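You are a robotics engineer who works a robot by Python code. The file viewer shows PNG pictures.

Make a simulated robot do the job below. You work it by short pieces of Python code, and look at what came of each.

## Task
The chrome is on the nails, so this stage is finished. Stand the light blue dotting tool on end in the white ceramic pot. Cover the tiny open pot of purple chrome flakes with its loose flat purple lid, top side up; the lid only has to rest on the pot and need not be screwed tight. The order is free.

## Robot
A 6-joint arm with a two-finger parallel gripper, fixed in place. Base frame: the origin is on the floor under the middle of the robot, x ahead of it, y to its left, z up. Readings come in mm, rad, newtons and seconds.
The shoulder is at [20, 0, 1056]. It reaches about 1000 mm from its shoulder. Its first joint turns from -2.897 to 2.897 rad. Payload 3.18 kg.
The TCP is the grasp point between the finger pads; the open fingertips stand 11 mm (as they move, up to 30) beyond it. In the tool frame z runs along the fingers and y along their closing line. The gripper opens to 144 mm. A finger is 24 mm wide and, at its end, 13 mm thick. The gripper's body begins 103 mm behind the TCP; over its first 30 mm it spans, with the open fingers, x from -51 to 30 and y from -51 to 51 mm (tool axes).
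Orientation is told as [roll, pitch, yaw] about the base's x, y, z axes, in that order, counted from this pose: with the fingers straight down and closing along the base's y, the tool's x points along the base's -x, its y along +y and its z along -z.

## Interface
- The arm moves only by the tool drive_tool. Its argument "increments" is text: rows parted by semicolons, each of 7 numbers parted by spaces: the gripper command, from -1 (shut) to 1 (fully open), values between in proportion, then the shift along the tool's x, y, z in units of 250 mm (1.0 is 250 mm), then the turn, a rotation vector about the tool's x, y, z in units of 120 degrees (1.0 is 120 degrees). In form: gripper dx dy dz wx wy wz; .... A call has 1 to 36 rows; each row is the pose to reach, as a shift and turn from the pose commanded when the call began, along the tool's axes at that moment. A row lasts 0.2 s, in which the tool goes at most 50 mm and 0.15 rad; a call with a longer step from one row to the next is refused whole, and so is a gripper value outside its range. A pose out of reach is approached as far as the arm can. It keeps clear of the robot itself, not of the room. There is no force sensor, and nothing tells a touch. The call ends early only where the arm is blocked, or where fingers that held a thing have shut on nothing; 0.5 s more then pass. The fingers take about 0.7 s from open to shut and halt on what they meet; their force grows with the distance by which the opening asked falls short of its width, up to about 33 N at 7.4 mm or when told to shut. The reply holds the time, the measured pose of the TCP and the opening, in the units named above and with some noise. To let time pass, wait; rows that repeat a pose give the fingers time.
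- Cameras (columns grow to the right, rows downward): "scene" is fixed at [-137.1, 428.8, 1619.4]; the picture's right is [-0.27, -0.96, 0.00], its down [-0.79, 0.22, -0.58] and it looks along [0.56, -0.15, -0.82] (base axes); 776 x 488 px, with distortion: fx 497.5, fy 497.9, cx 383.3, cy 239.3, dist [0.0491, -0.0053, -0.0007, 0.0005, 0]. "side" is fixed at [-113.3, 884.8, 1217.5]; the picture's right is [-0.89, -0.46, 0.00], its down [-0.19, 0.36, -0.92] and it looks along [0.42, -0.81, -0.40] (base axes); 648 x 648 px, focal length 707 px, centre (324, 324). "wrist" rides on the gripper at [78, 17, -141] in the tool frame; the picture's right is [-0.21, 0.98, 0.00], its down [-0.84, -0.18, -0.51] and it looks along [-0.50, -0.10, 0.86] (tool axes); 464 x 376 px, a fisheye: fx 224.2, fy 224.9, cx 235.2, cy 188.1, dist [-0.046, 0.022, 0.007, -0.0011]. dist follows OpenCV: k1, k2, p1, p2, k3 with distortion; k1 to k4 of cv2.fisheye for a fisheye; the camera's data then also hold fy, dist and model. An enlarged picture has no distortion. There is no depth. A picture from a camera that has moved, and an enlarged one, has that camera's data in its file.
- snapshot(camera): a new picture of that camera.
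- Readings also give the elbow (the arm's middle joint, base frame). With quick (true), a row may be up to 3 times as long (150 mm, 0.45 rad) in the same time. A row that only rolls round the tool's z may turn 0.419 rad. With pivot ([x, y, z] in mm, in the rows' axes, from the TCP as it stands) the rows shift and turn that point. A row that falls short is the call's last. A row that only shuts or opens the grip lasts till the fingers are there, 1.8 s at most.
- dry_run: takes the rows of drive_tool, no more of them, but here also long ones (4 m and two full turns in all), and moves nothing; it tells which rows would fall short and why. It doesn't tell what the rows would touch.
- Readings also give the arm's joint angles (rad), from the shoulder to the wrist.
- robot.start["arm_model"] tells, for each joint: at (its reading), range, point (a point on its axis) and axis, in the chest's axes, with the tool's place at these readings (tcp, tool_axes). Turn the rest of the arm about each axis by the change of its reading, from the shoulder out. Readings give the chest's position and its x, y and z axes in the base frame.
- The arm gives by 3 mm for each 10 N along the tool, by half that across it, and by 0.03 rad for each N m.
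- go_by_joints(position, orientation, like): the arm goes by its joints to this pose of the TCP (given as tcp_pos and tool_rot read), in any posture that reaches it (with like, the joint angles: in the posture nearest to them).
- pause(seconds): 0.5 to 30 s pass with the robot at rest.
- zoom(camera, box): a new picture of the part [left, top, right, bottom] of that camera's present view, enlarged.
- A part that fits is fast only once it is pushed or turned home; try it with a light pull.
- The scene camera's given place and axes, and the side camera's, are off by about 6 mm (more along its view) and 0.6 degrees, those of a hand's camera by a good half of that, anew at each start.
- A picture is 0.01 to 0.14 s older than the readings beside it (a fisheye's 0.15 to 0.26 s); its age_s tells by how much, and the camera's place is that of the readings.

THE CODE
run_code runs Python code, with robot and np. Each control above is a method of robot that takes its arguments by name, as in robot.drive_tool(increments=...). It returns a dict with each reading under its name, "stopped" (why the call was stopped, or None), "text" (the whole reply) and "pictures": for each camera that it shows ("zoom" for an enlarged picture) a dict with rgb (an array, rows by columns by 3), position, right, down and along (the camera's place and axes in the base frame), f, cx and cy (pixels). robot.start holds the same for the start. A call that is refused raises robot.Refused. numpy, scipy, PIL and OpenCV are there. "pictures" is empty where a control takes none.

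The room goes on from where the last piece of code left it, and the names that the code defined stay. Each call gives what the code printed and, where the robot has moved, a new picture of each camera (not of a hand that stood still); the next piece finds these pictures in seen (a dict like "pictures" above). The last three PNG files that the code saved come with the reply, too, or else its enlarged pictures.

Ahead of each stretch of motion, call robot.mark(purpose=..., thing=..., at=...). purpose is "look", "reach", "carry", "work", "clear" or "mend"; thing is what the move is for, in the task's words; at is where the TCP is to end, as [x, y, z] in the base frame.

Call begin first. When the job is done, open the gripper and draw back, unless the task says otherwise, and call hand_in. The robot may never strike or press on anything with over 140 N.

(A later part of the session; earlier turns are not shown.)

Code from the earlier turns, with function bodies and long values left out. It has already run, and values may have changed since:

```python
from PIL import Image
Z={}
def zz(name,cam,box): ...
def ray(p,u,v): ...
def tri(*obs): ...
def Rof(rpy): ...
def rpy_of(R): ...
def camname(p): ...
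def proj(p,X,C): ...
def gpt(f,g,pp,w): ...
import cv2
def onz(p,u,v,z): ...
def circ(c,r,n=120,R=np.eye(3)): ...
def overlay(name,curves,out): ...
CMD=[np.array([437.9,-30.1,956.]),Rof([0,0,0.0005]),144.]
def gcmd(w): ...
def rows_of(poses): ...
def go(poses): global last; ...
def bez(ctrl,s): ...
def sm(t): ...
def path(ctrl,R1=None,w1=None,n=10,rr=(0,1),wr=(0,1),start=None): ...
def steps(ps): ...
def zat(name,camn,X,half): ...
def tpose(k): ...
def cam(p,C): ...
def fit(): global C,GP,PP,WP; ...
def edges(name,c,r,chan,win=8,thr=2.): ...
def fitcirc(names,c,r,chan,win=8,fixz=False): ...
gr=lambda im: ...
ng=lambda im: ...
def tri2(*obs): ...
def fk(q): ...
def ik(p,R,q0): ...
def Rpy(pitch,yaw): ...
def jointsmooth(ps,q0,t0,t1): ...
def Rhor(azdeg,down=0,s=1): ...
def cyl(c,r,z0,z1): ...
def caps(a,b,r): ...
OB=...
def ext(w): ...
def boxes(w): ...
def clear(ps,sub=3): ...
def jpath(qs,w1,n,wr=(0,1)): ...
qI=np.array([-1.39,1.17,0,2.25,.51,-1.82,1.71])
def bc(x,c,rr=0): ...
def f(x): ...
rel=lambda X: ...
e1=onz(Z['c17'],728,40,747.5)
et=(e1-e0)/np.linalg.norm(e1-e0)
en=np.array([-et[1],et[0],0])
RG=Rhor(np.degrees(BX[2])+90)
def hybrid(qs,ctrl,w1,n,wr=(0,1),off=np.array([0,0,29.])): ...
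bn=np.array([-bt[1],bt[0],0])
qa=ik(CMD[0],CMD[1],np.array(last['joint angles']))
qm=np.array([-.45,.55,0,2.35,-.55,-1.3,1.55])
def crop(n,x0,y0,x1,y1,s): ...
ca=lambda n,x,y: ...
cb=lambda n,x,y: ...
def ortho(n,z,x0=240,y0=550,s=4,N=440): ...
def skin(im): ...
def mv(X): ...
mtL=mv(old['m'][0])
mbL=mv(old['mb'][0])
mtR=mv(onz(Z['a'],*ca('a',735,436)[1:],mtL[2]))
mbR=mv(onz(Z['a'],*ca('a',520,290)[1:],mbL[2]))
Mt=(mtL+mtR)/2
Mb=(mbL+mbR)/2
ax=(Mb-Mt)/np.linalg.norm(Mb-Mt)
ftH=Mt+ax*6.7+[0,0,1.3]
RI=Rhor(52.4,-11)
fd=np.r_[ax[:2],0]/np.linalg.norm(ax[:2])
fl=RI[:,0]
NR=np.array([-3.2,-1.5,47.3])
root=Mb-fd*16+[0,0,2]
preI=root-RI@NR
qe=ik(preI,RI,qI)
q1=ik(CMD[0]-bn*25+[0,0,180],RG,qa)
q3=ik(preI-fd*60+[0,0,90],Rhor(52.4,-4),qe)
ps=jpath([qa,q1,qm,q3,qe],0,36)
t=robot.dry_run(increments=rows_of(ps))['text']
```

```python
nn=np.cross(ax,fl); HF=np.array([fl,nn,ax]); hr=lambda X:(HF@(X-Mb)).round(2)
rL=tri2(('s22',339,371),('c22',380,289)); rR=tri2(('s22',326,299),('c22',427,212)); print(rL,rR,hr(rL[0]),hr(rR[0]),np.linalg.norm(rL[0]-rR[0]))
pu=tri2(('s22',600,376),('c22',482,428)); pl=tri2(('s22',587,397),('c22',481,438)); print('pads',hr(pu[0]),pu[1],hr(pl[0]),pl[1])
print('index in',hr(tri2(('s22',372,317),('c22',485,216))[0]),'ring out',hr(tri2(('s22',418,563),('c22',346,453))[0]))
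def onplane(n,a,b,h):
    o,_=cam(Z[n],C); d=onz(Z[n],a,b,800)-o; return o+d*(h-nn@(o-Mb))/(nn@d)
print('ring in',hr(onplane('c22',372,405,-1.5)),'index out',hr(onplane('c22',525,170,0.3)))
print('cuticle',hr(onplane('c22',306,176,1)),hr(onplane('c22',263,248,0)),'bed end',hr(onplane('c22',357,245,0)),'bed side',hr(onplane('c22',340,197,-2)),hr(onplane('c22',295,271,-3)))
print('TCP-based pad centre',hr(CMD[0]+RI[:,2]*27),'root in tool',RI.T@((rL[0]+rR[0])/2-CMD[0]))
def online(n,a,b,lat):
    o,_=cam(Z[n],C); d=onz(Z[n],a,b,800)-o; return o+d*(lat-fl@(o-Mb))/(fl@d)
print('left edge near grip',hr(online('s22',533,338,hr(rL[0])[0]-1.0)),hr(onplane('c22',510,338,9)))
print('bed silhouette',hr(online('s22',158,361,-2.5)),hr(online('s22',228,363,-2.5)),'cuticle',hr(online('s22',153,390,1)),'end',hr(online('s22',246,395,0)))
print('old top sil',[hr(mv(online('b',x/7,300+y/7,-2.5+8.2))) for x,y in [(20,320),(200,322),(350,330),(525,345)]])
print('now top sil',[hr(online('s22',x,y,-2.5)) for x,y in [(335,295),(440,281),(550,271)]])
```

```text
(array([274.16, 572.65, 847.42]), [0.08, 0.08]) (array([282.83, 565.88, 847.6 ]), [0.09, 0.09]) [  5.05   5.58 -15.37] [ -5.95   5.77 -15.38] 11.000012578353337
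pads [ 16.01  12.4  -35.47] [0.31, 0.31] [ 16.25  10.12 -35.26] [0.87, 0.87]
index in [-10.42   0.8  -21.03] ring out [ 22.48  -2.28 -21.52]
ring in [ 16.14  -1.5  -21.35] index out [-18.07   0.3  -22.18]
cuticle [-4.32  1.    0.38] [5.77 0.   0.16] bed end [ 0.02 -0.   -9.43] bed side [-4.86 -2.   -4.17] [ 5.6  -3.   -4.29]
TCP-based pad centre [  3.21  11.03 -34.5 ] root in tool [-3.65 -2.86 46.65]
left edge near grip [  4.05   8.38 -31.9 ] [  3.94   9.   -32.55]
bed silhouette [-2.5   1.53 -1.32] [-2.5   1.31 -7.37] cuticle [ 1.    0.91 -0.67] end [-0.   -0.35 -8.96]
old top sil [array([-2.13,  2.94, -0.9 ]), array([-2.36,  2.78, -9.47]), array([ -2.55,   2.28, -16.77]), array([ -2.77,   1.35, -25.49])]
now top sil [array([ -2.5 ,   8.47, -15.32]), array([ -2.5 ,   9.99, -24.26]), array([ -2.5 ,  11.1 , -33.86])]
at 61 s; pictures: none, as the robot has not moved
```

```python
NR=RI.T@((rL[0]+rR[0])/2-CMD[0])
def at(l,n_,a,R): return (Mb+HF.T@np.array([l,n_,a])-R@NR,R,0)
R2=Rhor(55.2,-12.5)
ps=[at(-.4,5.2,-14.4,Rhor(52.7,-11)),at(-.3,3.9,-12,Rhor(53.5,-11.2)),at(-.2,2.4,-9,Rhor(54.4,-11.6)),at(-.2,1.2,-6,Rhor(55,-12.1)),at(-.2,.5,-4,R2),at(-.2,.3,-3,R2)]
for p,R,w in ps: print(ik(p,R,qe),p[2]-160*R[2,2]-42*R[2,1]-8)
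t=robot.dry_run(increments=rows_of(ps))['text']; print(t)
if t.startswith('every'):
    go(ps)
    zat('s23','side',Mb-ax*12,30)
    zat('c23','scene',Mb-ax*12,16)
    zat('w26','wrist',Mb-ax*12,40)
```

```text
[-1.36  1.3   0.    2.12  0.48 -2.01  1.7 ] 761.5121812297255
[-1.35  1.3   0.    2.11  0.45 -2.01  1.69] 760.3529373013332
[-1.33  1.31  0.    2.1   0.41 -2.02  1.68] 758.5142420097808
[-1.32  1.32 -0.    2.09  0.39 -2.03  1.67] 756.625704184726
[-1.31  1.32 -0.    2.08  0.38 -2.03  1.67] 755.2400856556187
[-1.31  1.32 -0.    2.08  0.38 -2.03  1.67] 755.3653103327905
every row is in reach
time: 62.3
tcp_pos: [258.7, 546.6, 840.8]
tool_rot: [1.782, 0.004, -0.614]
gripper_width: 2.7
joint angles: [-1.312, 1.309, 0.0, 2.077, 0.386, -2.011, 1.667]
elbow: [118.6, 376.8, 1120.2]
joints allow a turn about the tool's z of: [0.0, 0.0]
chest position: [-0.6, 0.2, 1055.9]
chest axes: [[1.0, 0.0, 0.0], [0.0, 1.0, 0.0], [0.0, 0.0, 1.0]]
stopped None cmd [257.15 544.24 839.  ] [1.789, 0.0, -0.6074]
at 62 s; pictures: scene, wrist, side, s23.png, c23.png, w26.png
```

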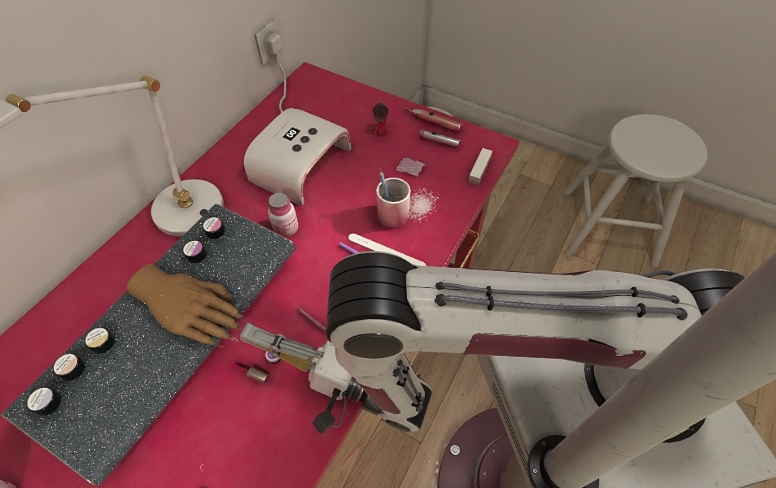

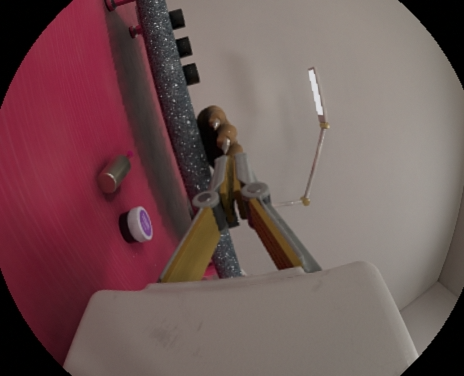

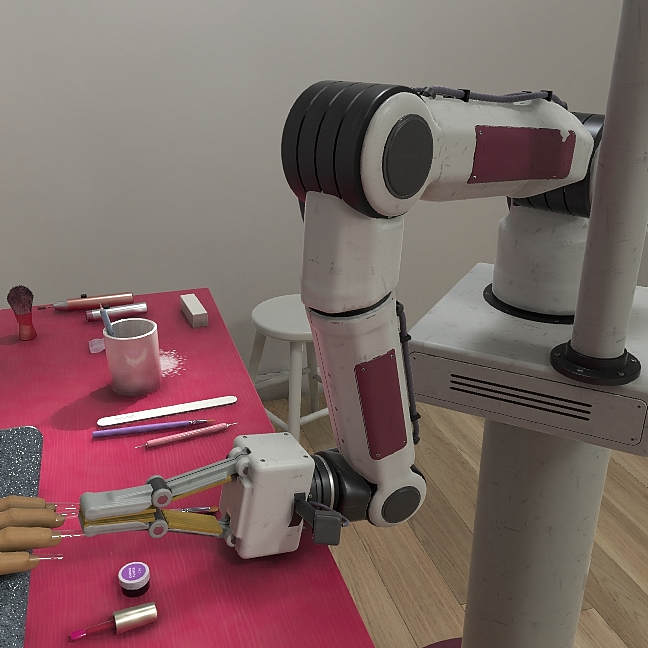

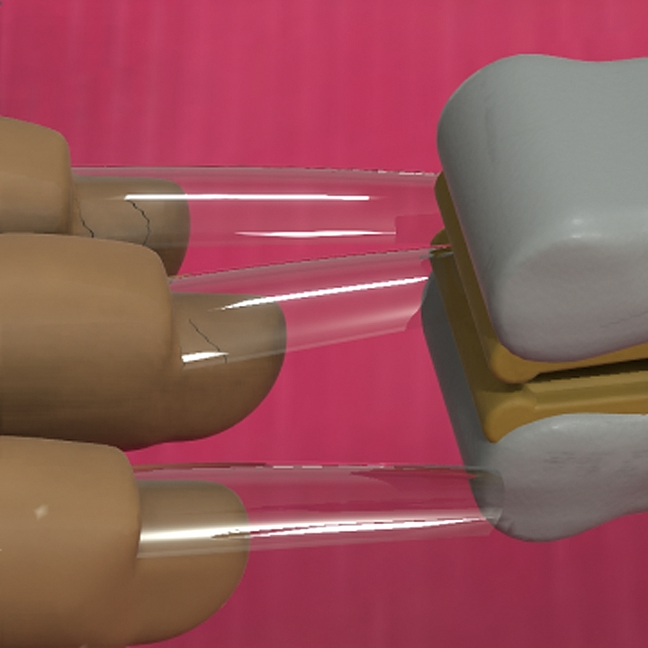

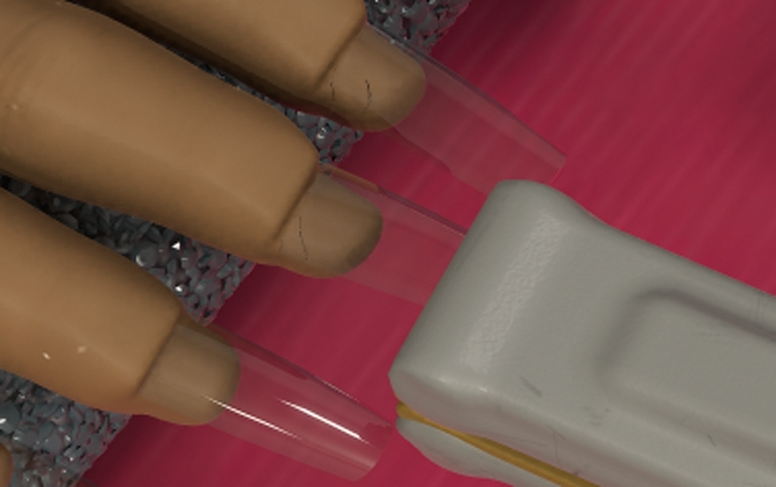

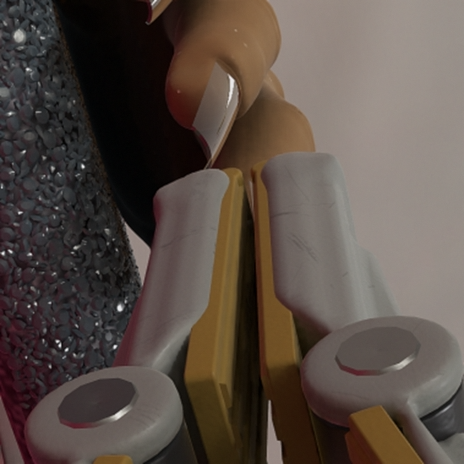

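```python
Image.fromarray(np.clip(cv2.resize(Z['c23']['rgb'][140:300,250:480],None,fx=4,fy=4,interpolation=cv2.INTER_CUBIC)*1.8,0,255).astype('uint8')).save('o1.png')
def warp(a,b):
    A_,B_=Z[a],Z[b]; s=B_['f']/A_['f']; M=np.array([[s,0,B_['cx']-s*A_['cx']+.5*s-.5],[0,s,B_['cy']-s*A_['cy']+.5*s-.5]]); return cv2.warpAffine(A_['rgb'],M,B_['rgb'].shape[1::-1])
def diff(a,b,o): Image.fromarray(np.clip(128+2*(Z[b]['rgb'].astype(int)-warp(a,b)),0,255).astype('uint8')).save(o)
diff('s22','s23','o2.png'); diff('c22','c23','o3.png')
pu2=tri2(('s23',493,372),('c23',396,400)); print('pad',hr(pu2[0]),pu2[1])
Rm=Rof(last['tool_rot']); Rm0=Rof([1.76,.002,-.66])
print('root pred',[hr(pu2[0]+Rm@Rm0.T@(x[0]-pu[0])) for x in (rL,rR)])
print('root L from side',hr(online('s23',181,366,5.2)),'R from scene',hr(onplane('c23',323,164,0.5)))
```

```text
pad [ 15.74   6.99 -20.91] [0.31, 0.31]
root pred [array([ 5.77,  0.44, -0.22]), array([-5.22,  0.46,  0.25])]
root L from side [ 5.2   0.48 -0.91] R from scene [-4.97  0.5   0.18]
at 62 s; pictures: o1.png, o2.png, o3.png
```

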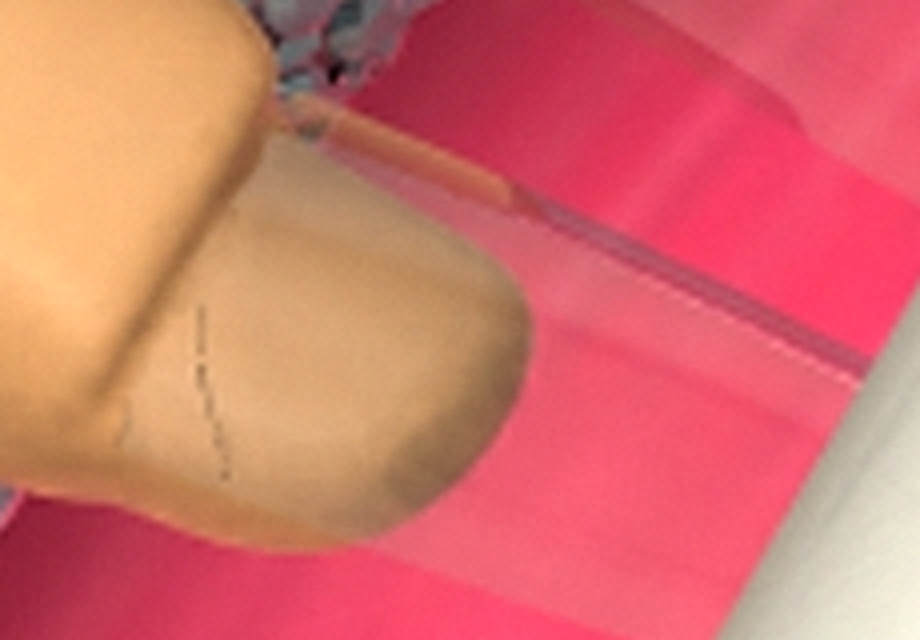

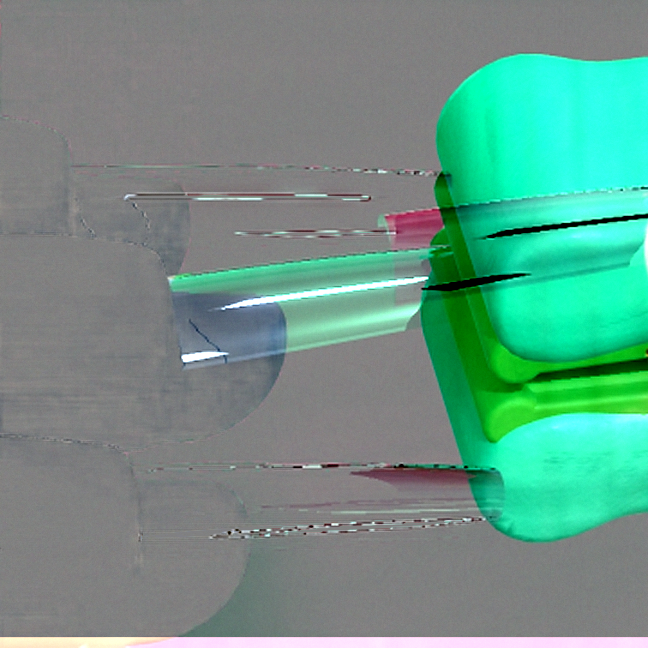

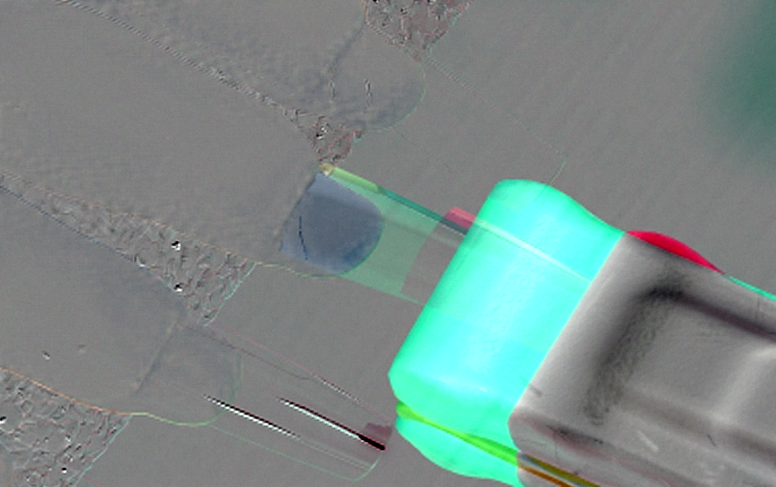

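```python
def look(k,prev):
    zat('s%d'%k,'side',Mb-ax*12,30); zat('c%d'%k,'scene',Mb-ax*12,16)
    def tr(a,b,x,y,h=22):
        T=Z[a]['rgb'][y-h:y+h,x-h:x+h]; r=cv2.matchTemplate(Z[b]['rgb'],T,cv2.TM_SQDIFF_NORMED)
        m=np.ones_like(r)*9; y0,x0=max(1,y-h-110),max(1,x-h-110); m[y0:y-h+110,x0:x-h+110]=0; j,i=np.unravel_index((r+m)[:-1,:-1].argmin(),(r.shape[0]-1,r.shape[1]-1))
        sx=(r[j,i-1]-r[j,i+1])/(2*(r[j,i-1]-2*r[j,i]+r[j,i+1])); sy=(r[j-1,i]-r[j+1,i])/(2*(r[j-1,i]-2*r[j,i]+r[j+1,i])); return i+sx+h,j+sy+h
    for nm,(s,c) in {'gripper':((530,370),(420,400)),'hand':((140,262),(300,160))}.items():
        a=tri2(('s23',*s),('c23',*c))[0]; b,e=tri2(('s%d'%k,*tr('s23','s%d'%k,*s)),('c%d'%k,*tr('c23','c%d'%k,*c))); print(nm,'moved',HF@(b-a))
    diff('s%d'%prev,'s%d'%k,'o1.png')
p0=CMD[0].copy(); d=ax*2.8-nn*0.2
go([(p0+d*s,R2,0) for s in (.3,.7,1)])
look(24,23)
```

```text
time: 63.1
tcp_pos: [259.5, 548.0, 841.6]
tool_rot: [1.783, 0.001, -0.609]
gripper_width: 2.7
joint angles: [-1.309, 1.309, 0.0, 2.073, 0.377, -2.009, 1.663]
elbow: [122.2, 374.6, 1122.3]
joints allow a turn about the tool's z of: [1.222, -4.538]
chest position: [-0.6, 0.2, 1055.9]
chest axes: [[1.0, 0.0, 0.0], [0.0, 1.0, 0.0], [0.0, 0.0, 1.0]]
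stopped None cmd [258.81 546.4  839.69] [1.789, 0.0, -0.6074]
gripper moved [-0.07 -0.62  1.28]
hand moved [-0.47  0.2   0.25]
at 63 s; pictures: scene, wrist, side, s24.png, c24.png, o1.png
```

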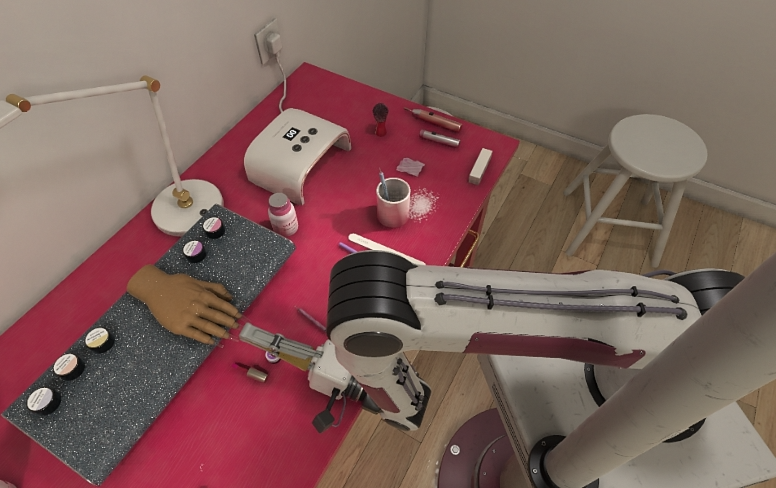

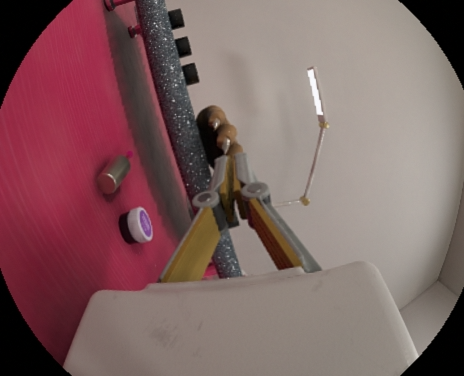

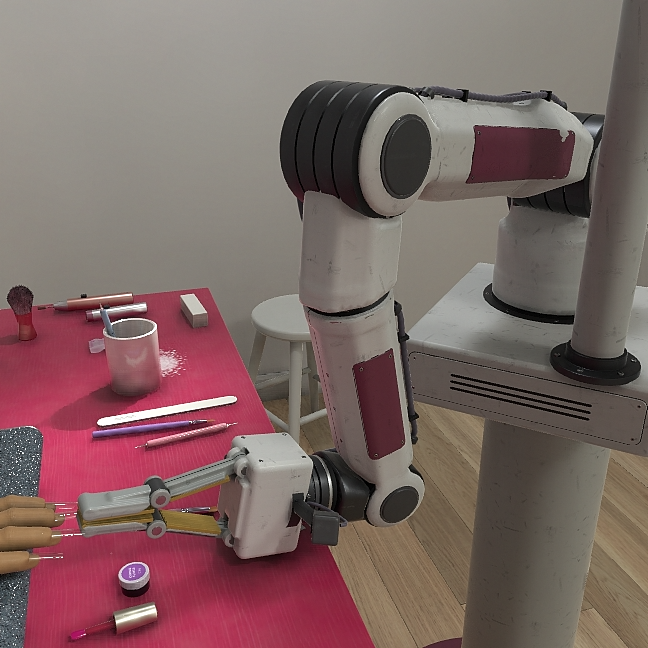

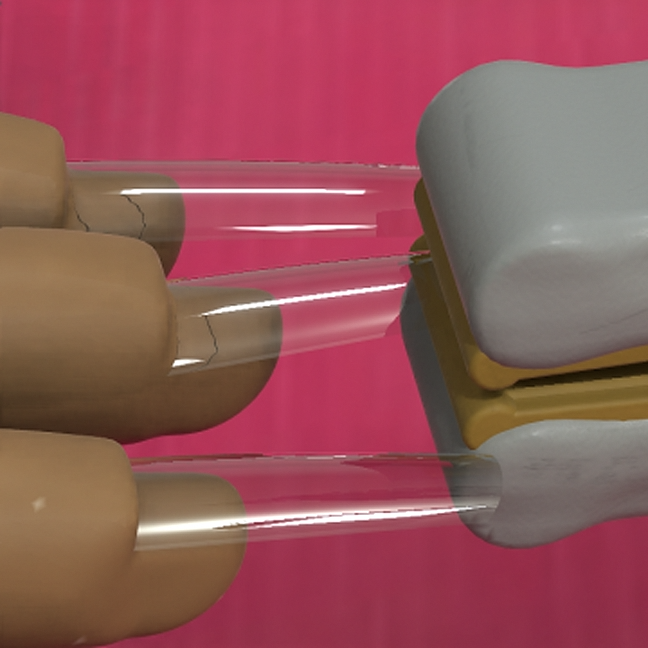

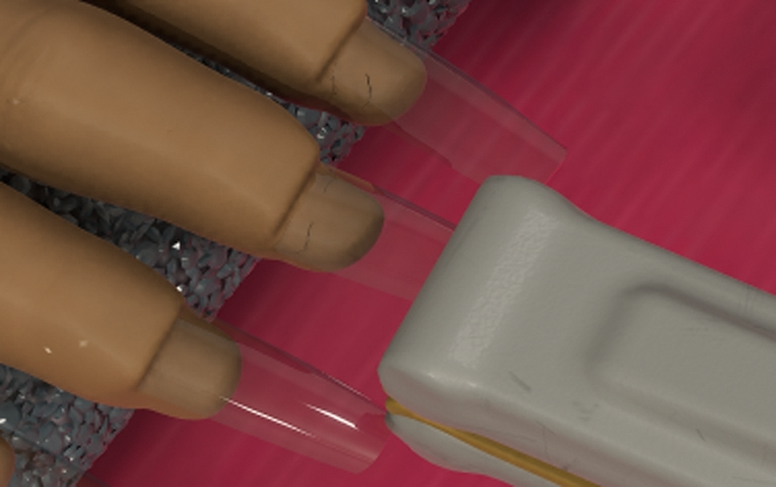

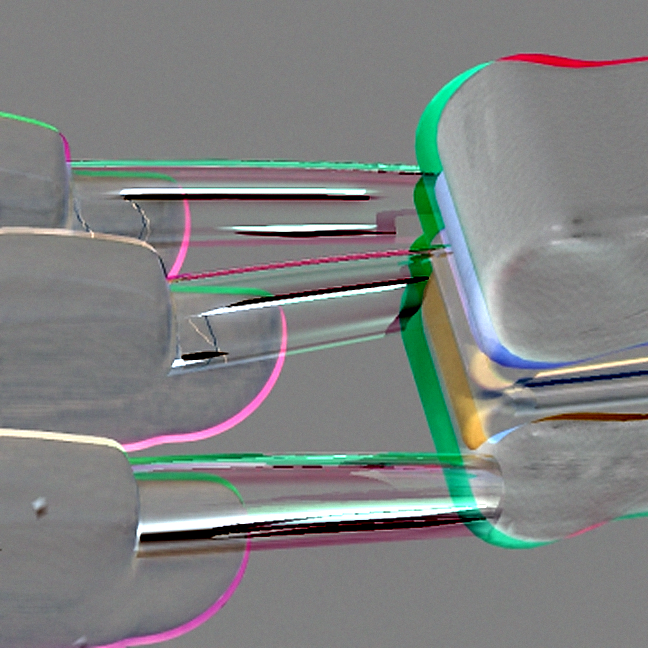

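```python
Image.fromarray(np.vstack([np.hstack([crop('s23',420,420,540,560,4),crop('s24',420,420,540,560,4)]),np.hstack([crop('c23',310,380,430,487,4),crop('c24',310,380,430,487,4)])])).save('o1.png')
zat('w27','wrist',Mb-ax*12,40)
Image.fromarray(np.clip(np.hstack([crop('w26',150,40,290,240,4),crop('w27',150,40,290,240,4)])*1.5,0,255).astype('uint8')).save('o2.png')
Z['a3']=robot.zoom(camera='scene',box=[220,240,440,440])['pictures']['zoom']
Image.fromarray(cv2.resize(np.clip(128+3*(Z['a3']['rgb'].astype(int)-Z['a2']['rgb']),0,255).astype('uint8')[70:300,:260],None,fx=3.5,fy=3.5)).save('o3.png')
```

```text
at 63 s; pictures: w27.png, o2.png, o3.png
```

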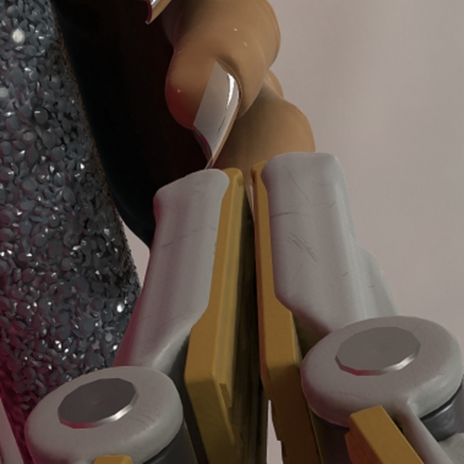

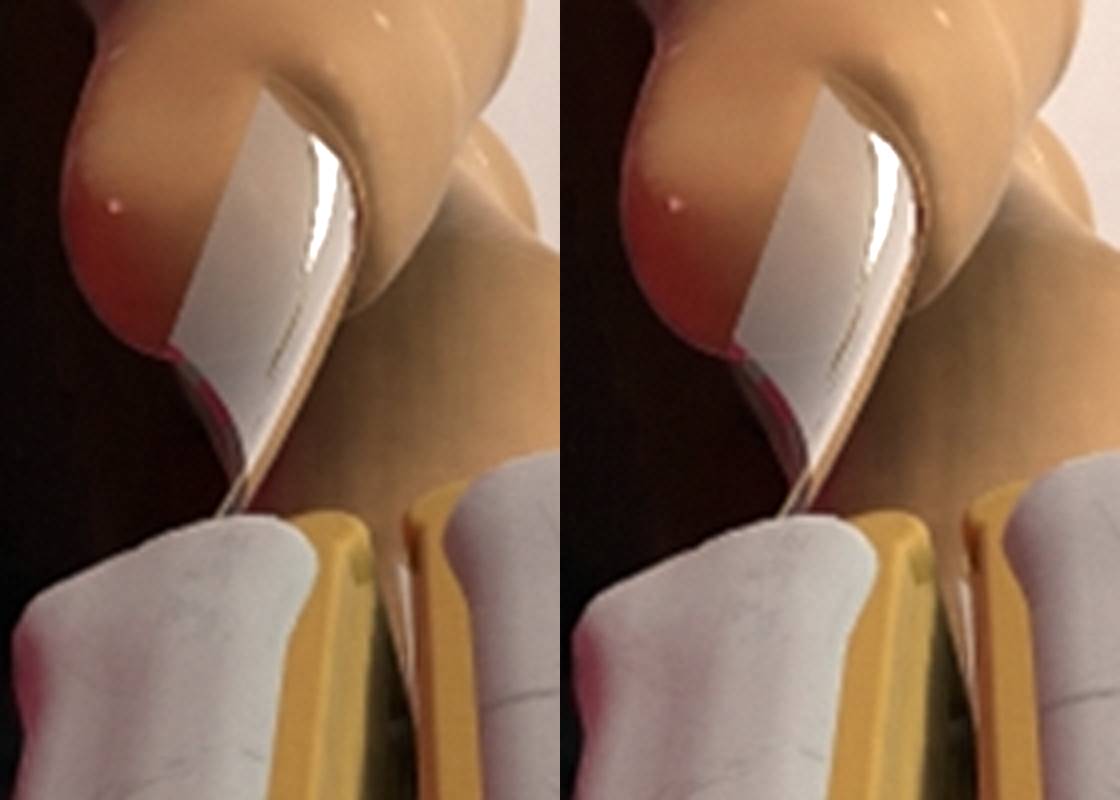

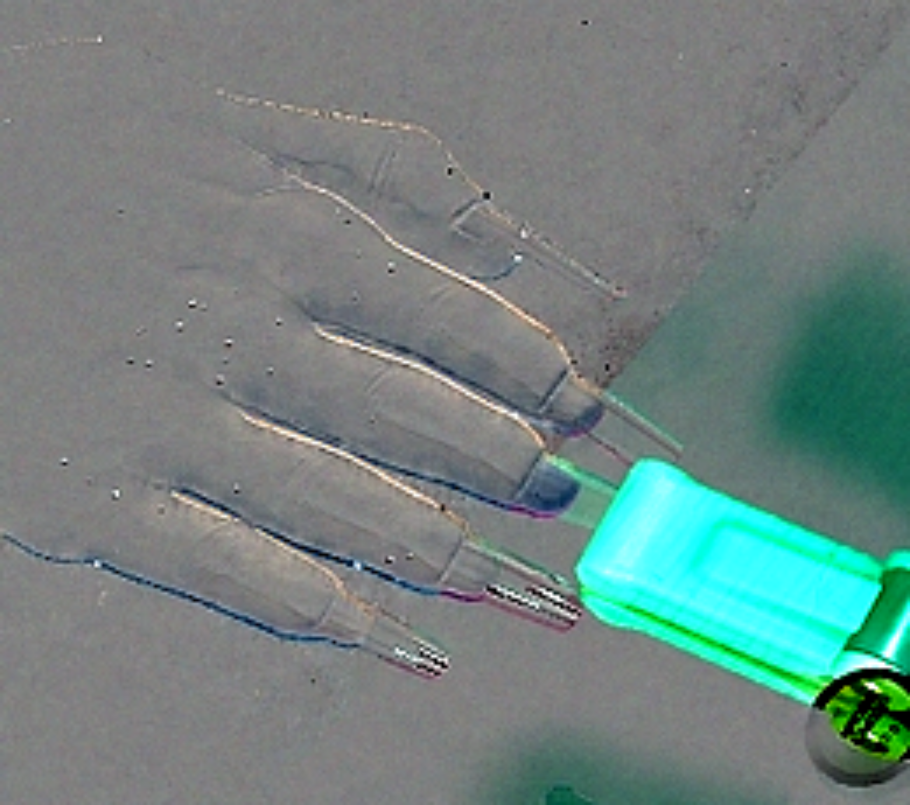

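```python
p0=CMD[0].copy(); d=-ax*3.6-fl*0.7
go([(p0+d*s,R2,0) for s in (.3,.7,1)])
look(25,24)
```

```text
time: 63.8
tcp_pos: [258.5, 547.6, 840.4]
tool_rot: [1.781, 0.002, -0.611]
gripper_width: 2.7
joint angles: [-1.311, 1.311, 0.0, 2.073, 0.38, -2.009, 1.665]
elbow: [121.2, 376.3, 1120.6]
out of reach, approached as far as the arm can: row 3 (row 3: joint 5 at its end (1 is at the shoulder); short by 4.0 mm and 0.017 rad)
joints allow a turn about the tool's z of: [1.222, -4.538]
chest position: [-0.6, 0.2, 1055.9]
chest axes: [[1.0, 0.0, 0.0], [0.0, 1.0, 0.0], [0.0, 0.0, 1.0]]
stopped None cmd [257.28 543.26 838.56] [1.789, 0.0, -0.6074]
gripper moved [-0.17 -0.91  1.23]
hand moved [-0.23  0.11  0.07]
at 64 s; pictures: scene, wrist, side, s25.png, c25.png, o1.png
```

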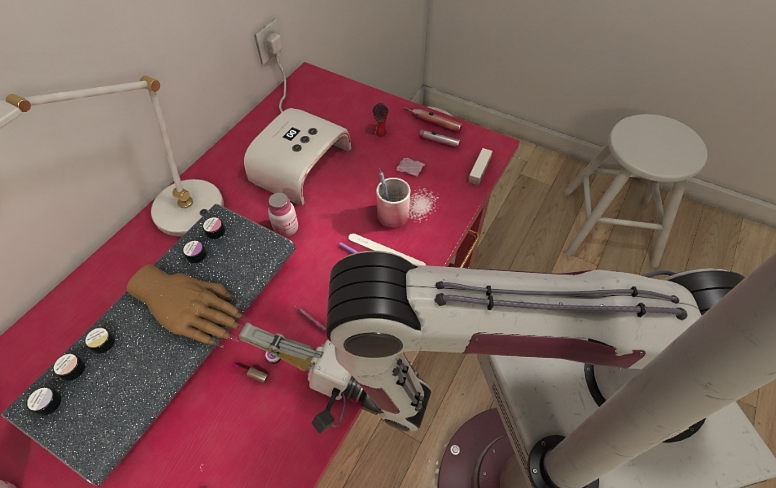

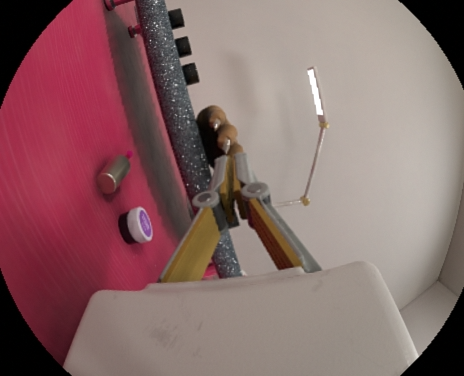

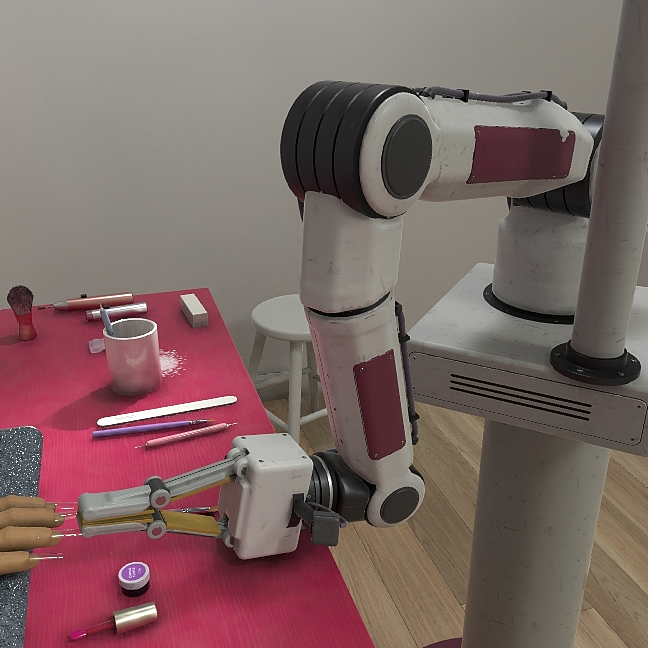

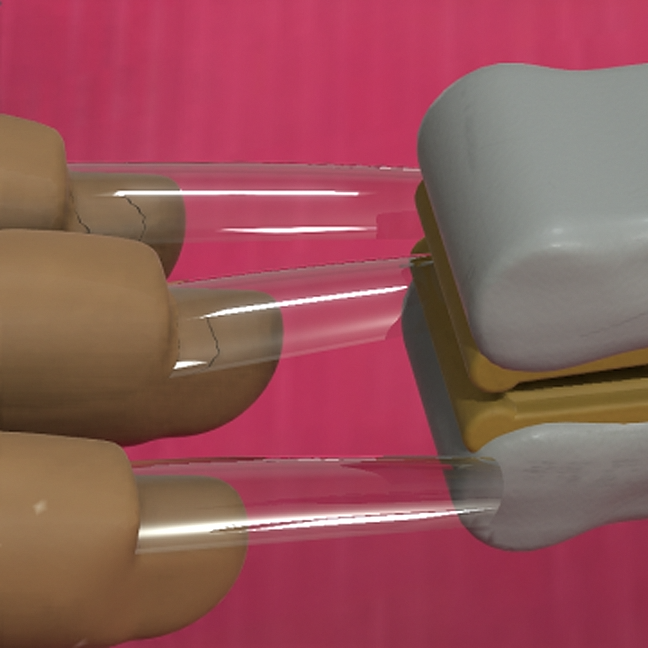

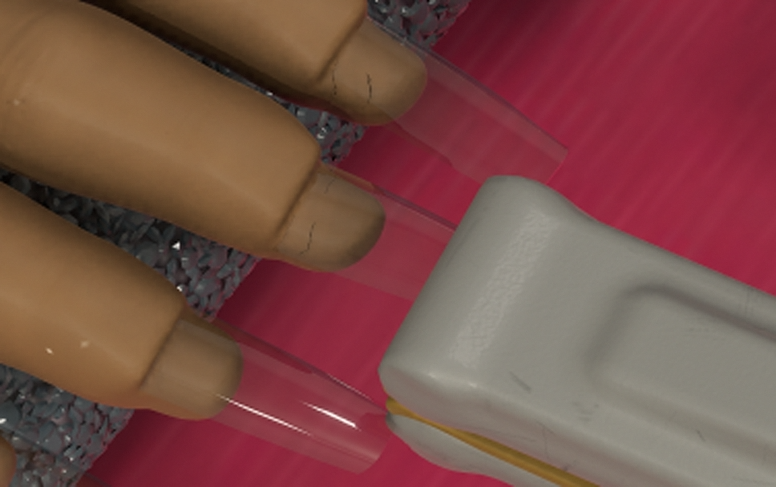

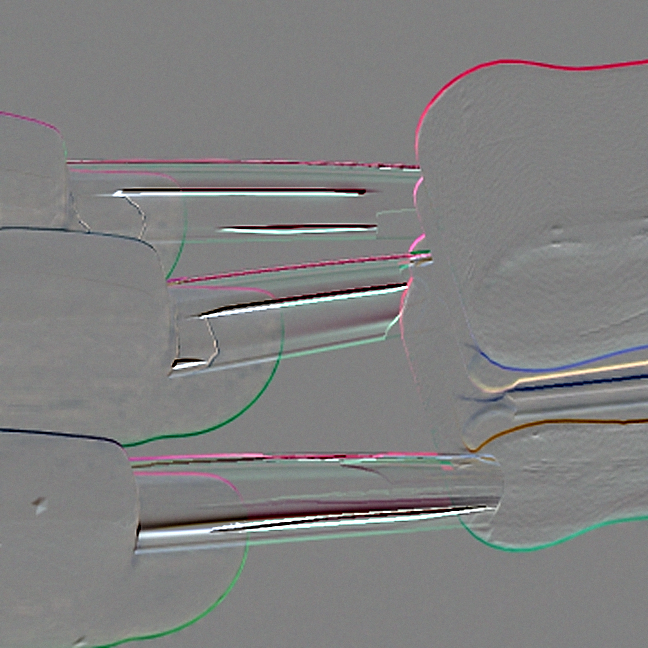

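```python
for s in (0,1,2,3,4,5,6,8,12):
    print(s,robot.dry_run(increments=rows_of([(CMD[0]-ax*s,R2,0)]))['text'][:130])
print(fk(np.array(last['joint angles']))[0],rpy_of(fk(np.array(last['joint angles']))[1])*1000)
```

```text
0 every row is in reach
1 every row is in reach
2 every row is in reach
3 every row is in reach
4 every row is in reach
5 every row is in reach
6 every row is in reach
8 would fall short: row 1 (row 1: joint 5 at its end (1 is at the shoulder); short by 5.0 mm and 0.0 rad; no clear posture reaches t
12 would fall short: row 1 (row 1: joint 5 at its end (1 is at the shoulder); short by 10.0 mm and 0.0 rad; no clear posture reaches 
[258.02 548.02 840.18] [1782.42    2.87 -609.75]
at 64 s; pictures: scene, wrist, side
```

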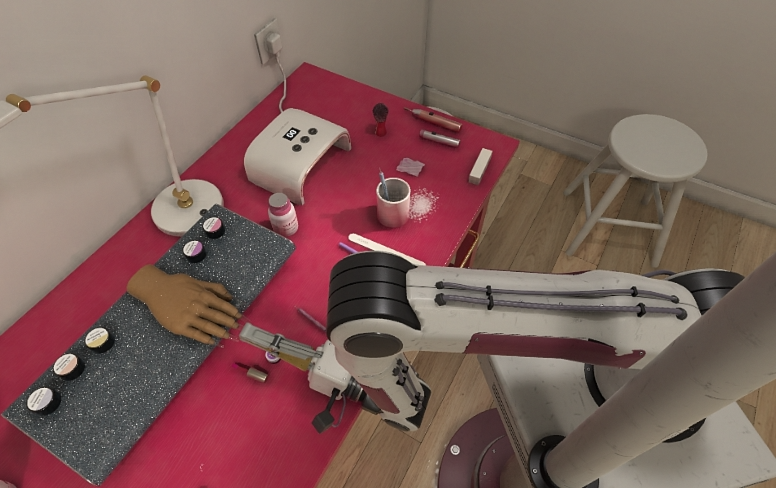

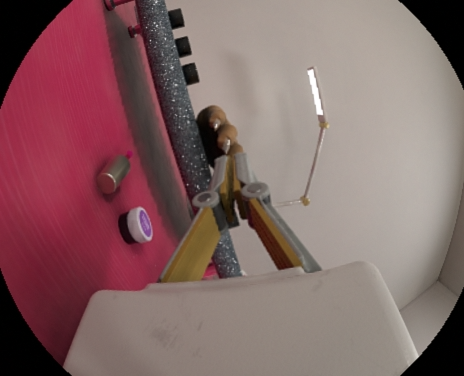

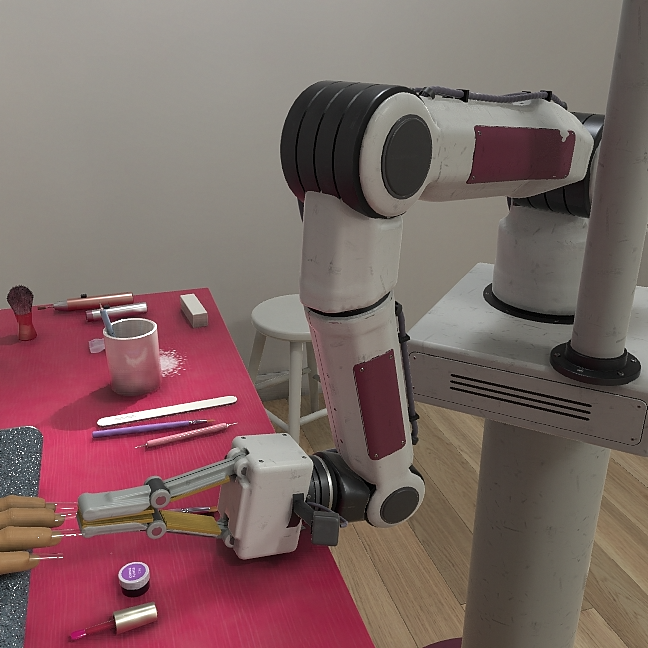

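```python
CMD[:]=[np.array([258.9,547.5,840.5]),Rhor(55.1,-12.2),0]
def nudge(l,n_,a,R=None,n=3,w=0):
    R=CMD[1] if R is None else R; r0=CMD[0]+CMD[1]@NR
    return [(p-Rr@NR,Rr,w) for p,Rr,_ in path([r0+HF.T@np.array([l,n_,a])],R,n=n,start=(r0,CMD[1],0))]
go(nudge(-.7,.4,-2.0,Rhor(55.1,-11.7)))
look(26,25)
```

```text
time: 64.7
tcp_pos: [258.3, 545.1, 840.1]
tool_rot: [1.772, 0.0, -0.611]
gripper_width: 2.7
joint angles: [-1.312, 1.307, 0.0, 2.087, 0.384, -2.009, 1.665]
elbow: [119.5, 378.0, 1121.6]
joints allow a turn about the tool's z of: [1.222, -4.538]
chest position: [-0.6, 0.2, 1055.9]
chest axes: [[1.0, 0.0, 0.0], [0.0, 1.0, 0.0], [0.0, 0.0, 1.0]]
stopped None cmd [258.18 545.42 840.65] [1.775, 0.0, -0.6091]
gripper moved [-0.69 -0.5  -1.81]
hand moved [-0.26  0.31 -0.09]
at 65 s; pictures: scene, wrist, side, s26.png, c26.png, o1.png
```

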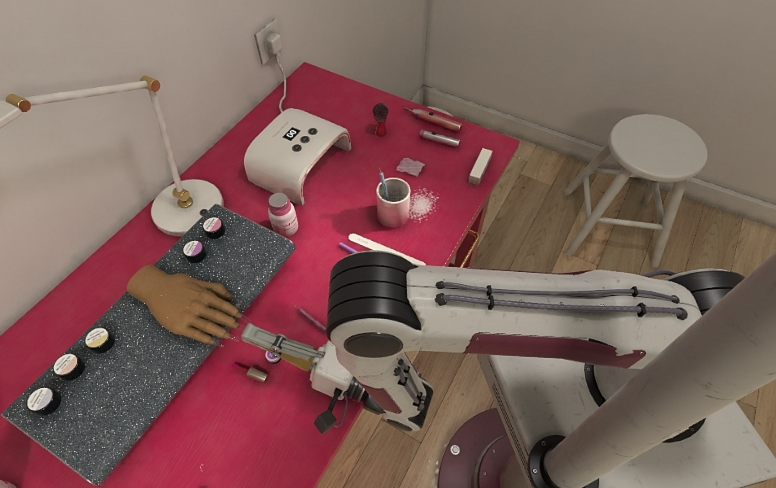

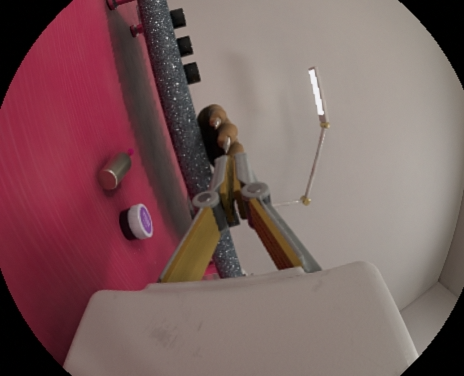

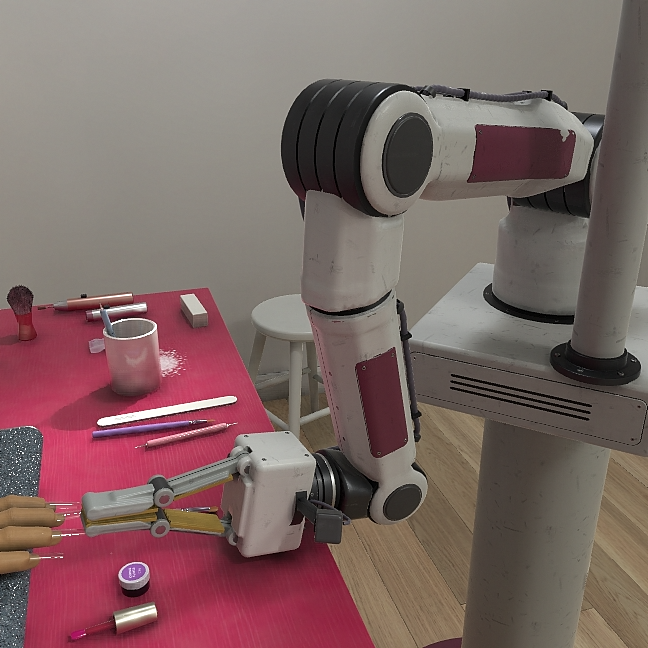

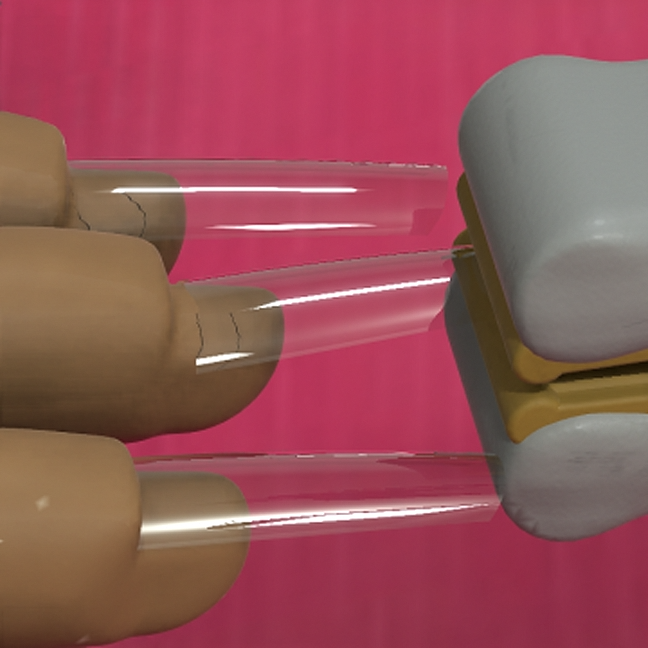

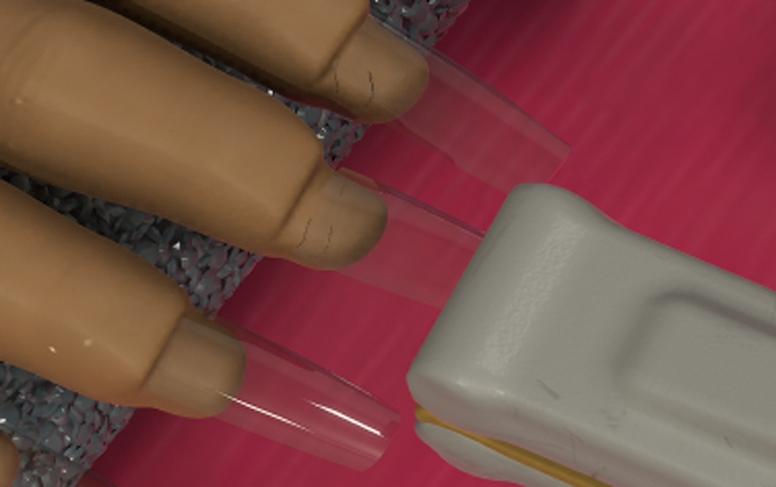

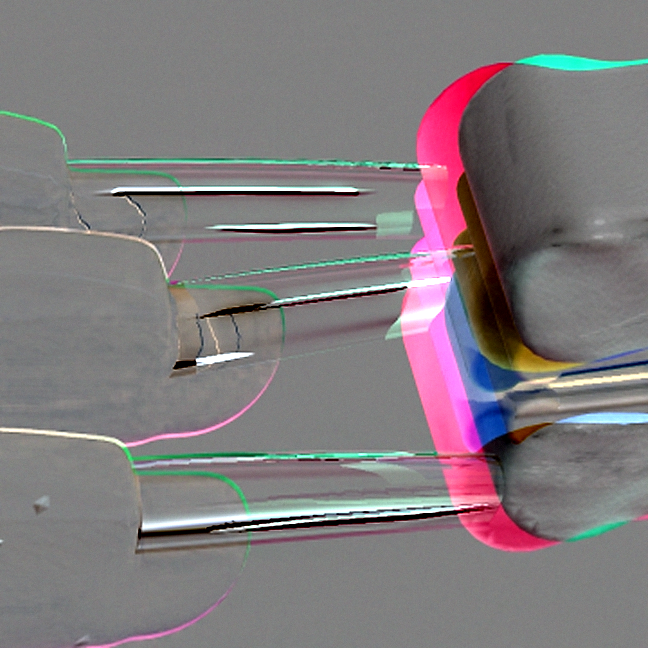

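```python
go(nudge(-.2,.2,5.6,Rhor(54.5,-12.3),n=6))
look(27,26)
```

```text
time: 66.3
tcp_pos: [260.0, 549.5, 842.8]
tool_rot: [1.778, 0.003, -0.618]
gripper_width: 2.7
joint angles: [-1.312, 1.304, 0.0, 2.073, 0.389, -2.0, 1.665]
elbow: [119.5, 377.5, 1121.2]
joints allow a turn about the tool's z of: [1.222, -4.538]
chest position: [-0.6, 0.2, 1055.9]
chest axes: [[1.0, 0.0, 0.0], [0.0, 1.0, 0.0], [0.0, 0.0, 1.0]]
stopped None cmd [261.22 549.83 842.12] [1.7855, 0.0, -0.6196]
gripper moved [-1.05  0.02  3.02]
hand moved [-1.68  0.36  1.84]
at 66 s; pictures: scene, wrist, side, s27.png, c27.png, o1.png
```

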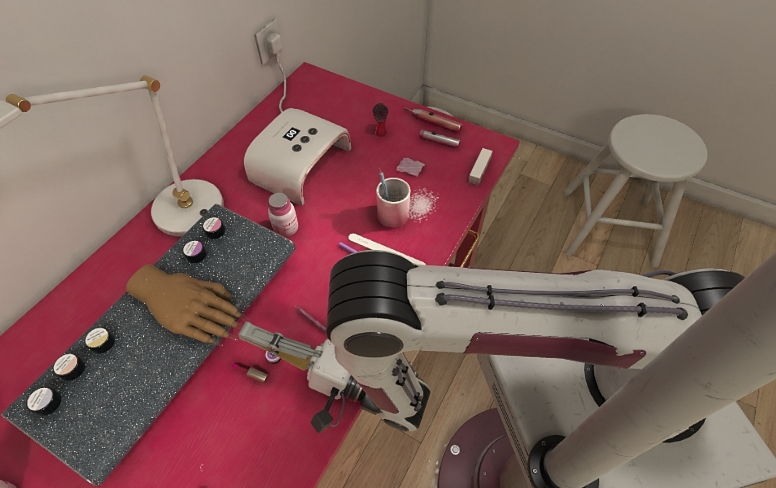

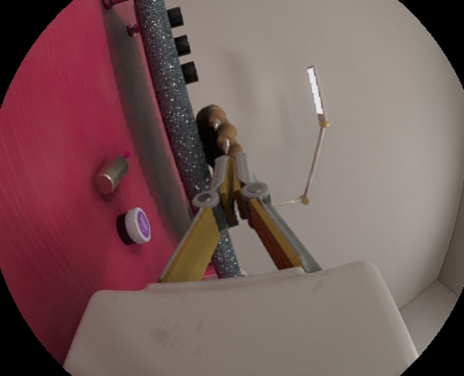

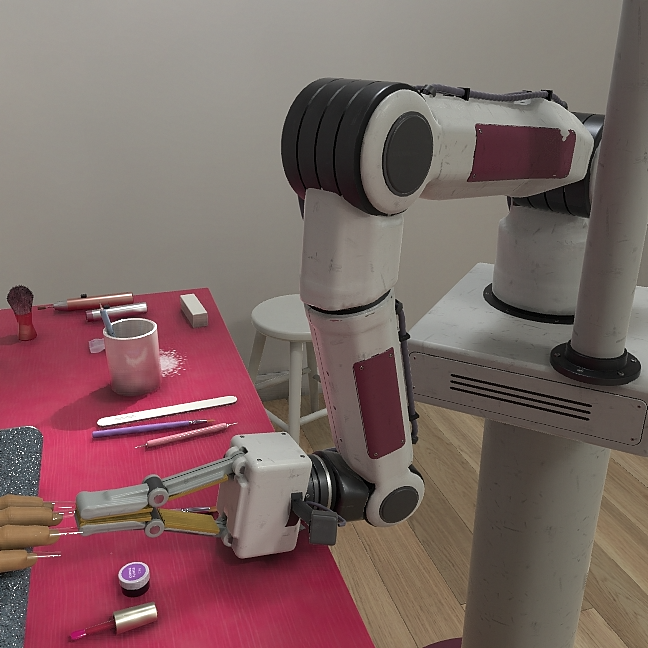

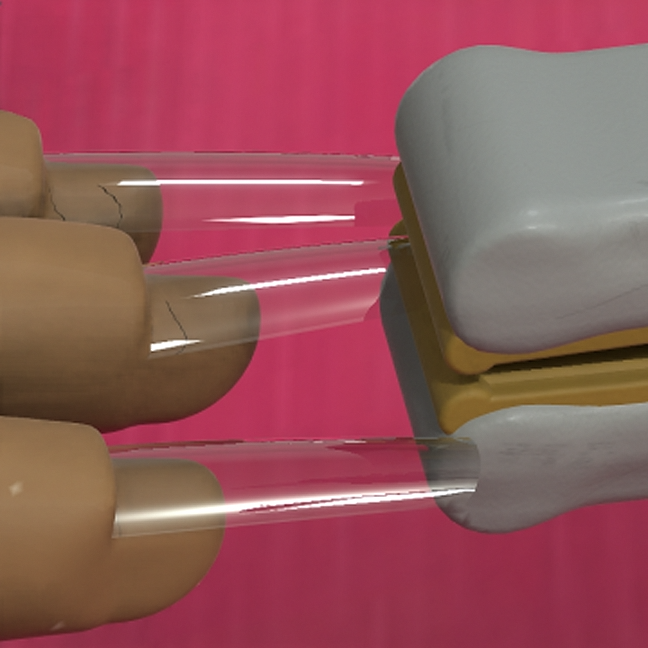

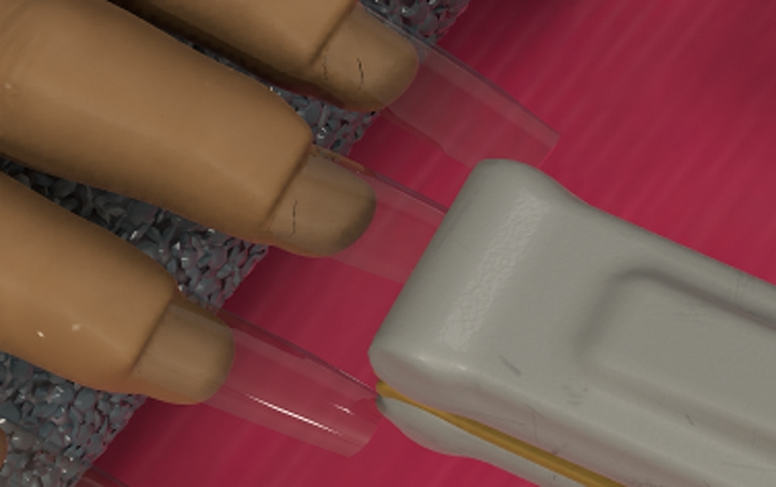

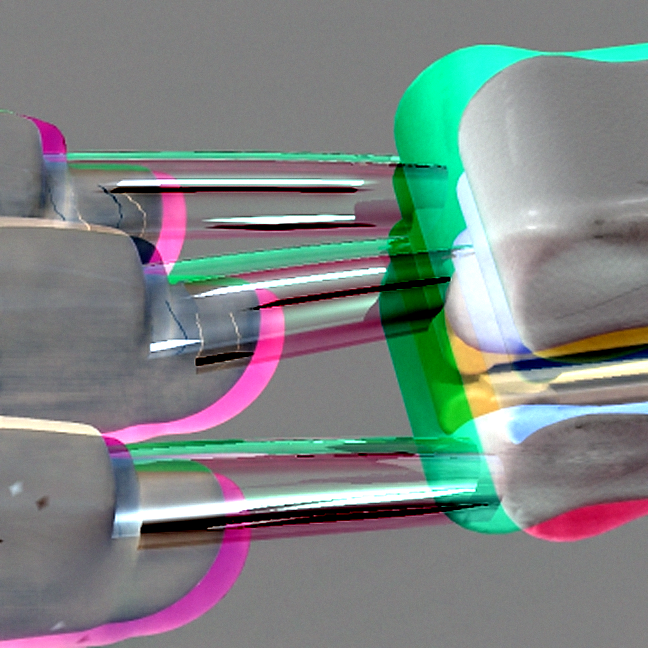

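```python
go(nudge(0,0,-2.2,Rhor(54.5,-12.1),n=3))
look(28,27)
```

```text
time: 67.4
tcp_pos: [259.7, 548.0, 842.0]
tool_rot: [1.781, 0.004, -0.619]
gripper_width: 2.7
joint angles: [-1.316, 1.307, 0.0, 2.073, 0.394, -2.004, 1.667]
elbow: [118.0, 378.3, 1123.4]
joints allow a turn about the tool's z of: [1.222, -4.538]
chest position: [-0.6, 0.2, 1055.9]
chest axes: [[1.0, 0.0, 0.0], [0.0, 1.0, 0.0], [0.0, 0.0, 1.0]]
stopped None cmd [259.93 548.15 841.59] [1.782, -0.0, -0.6196]
gripper moved [-0.41  0.23  1.84]
hand moved [-1.17 -0.49  1.51]
at 67 s; pictures: scene, wrist, side, s28.png, c28.png, o1.png
```

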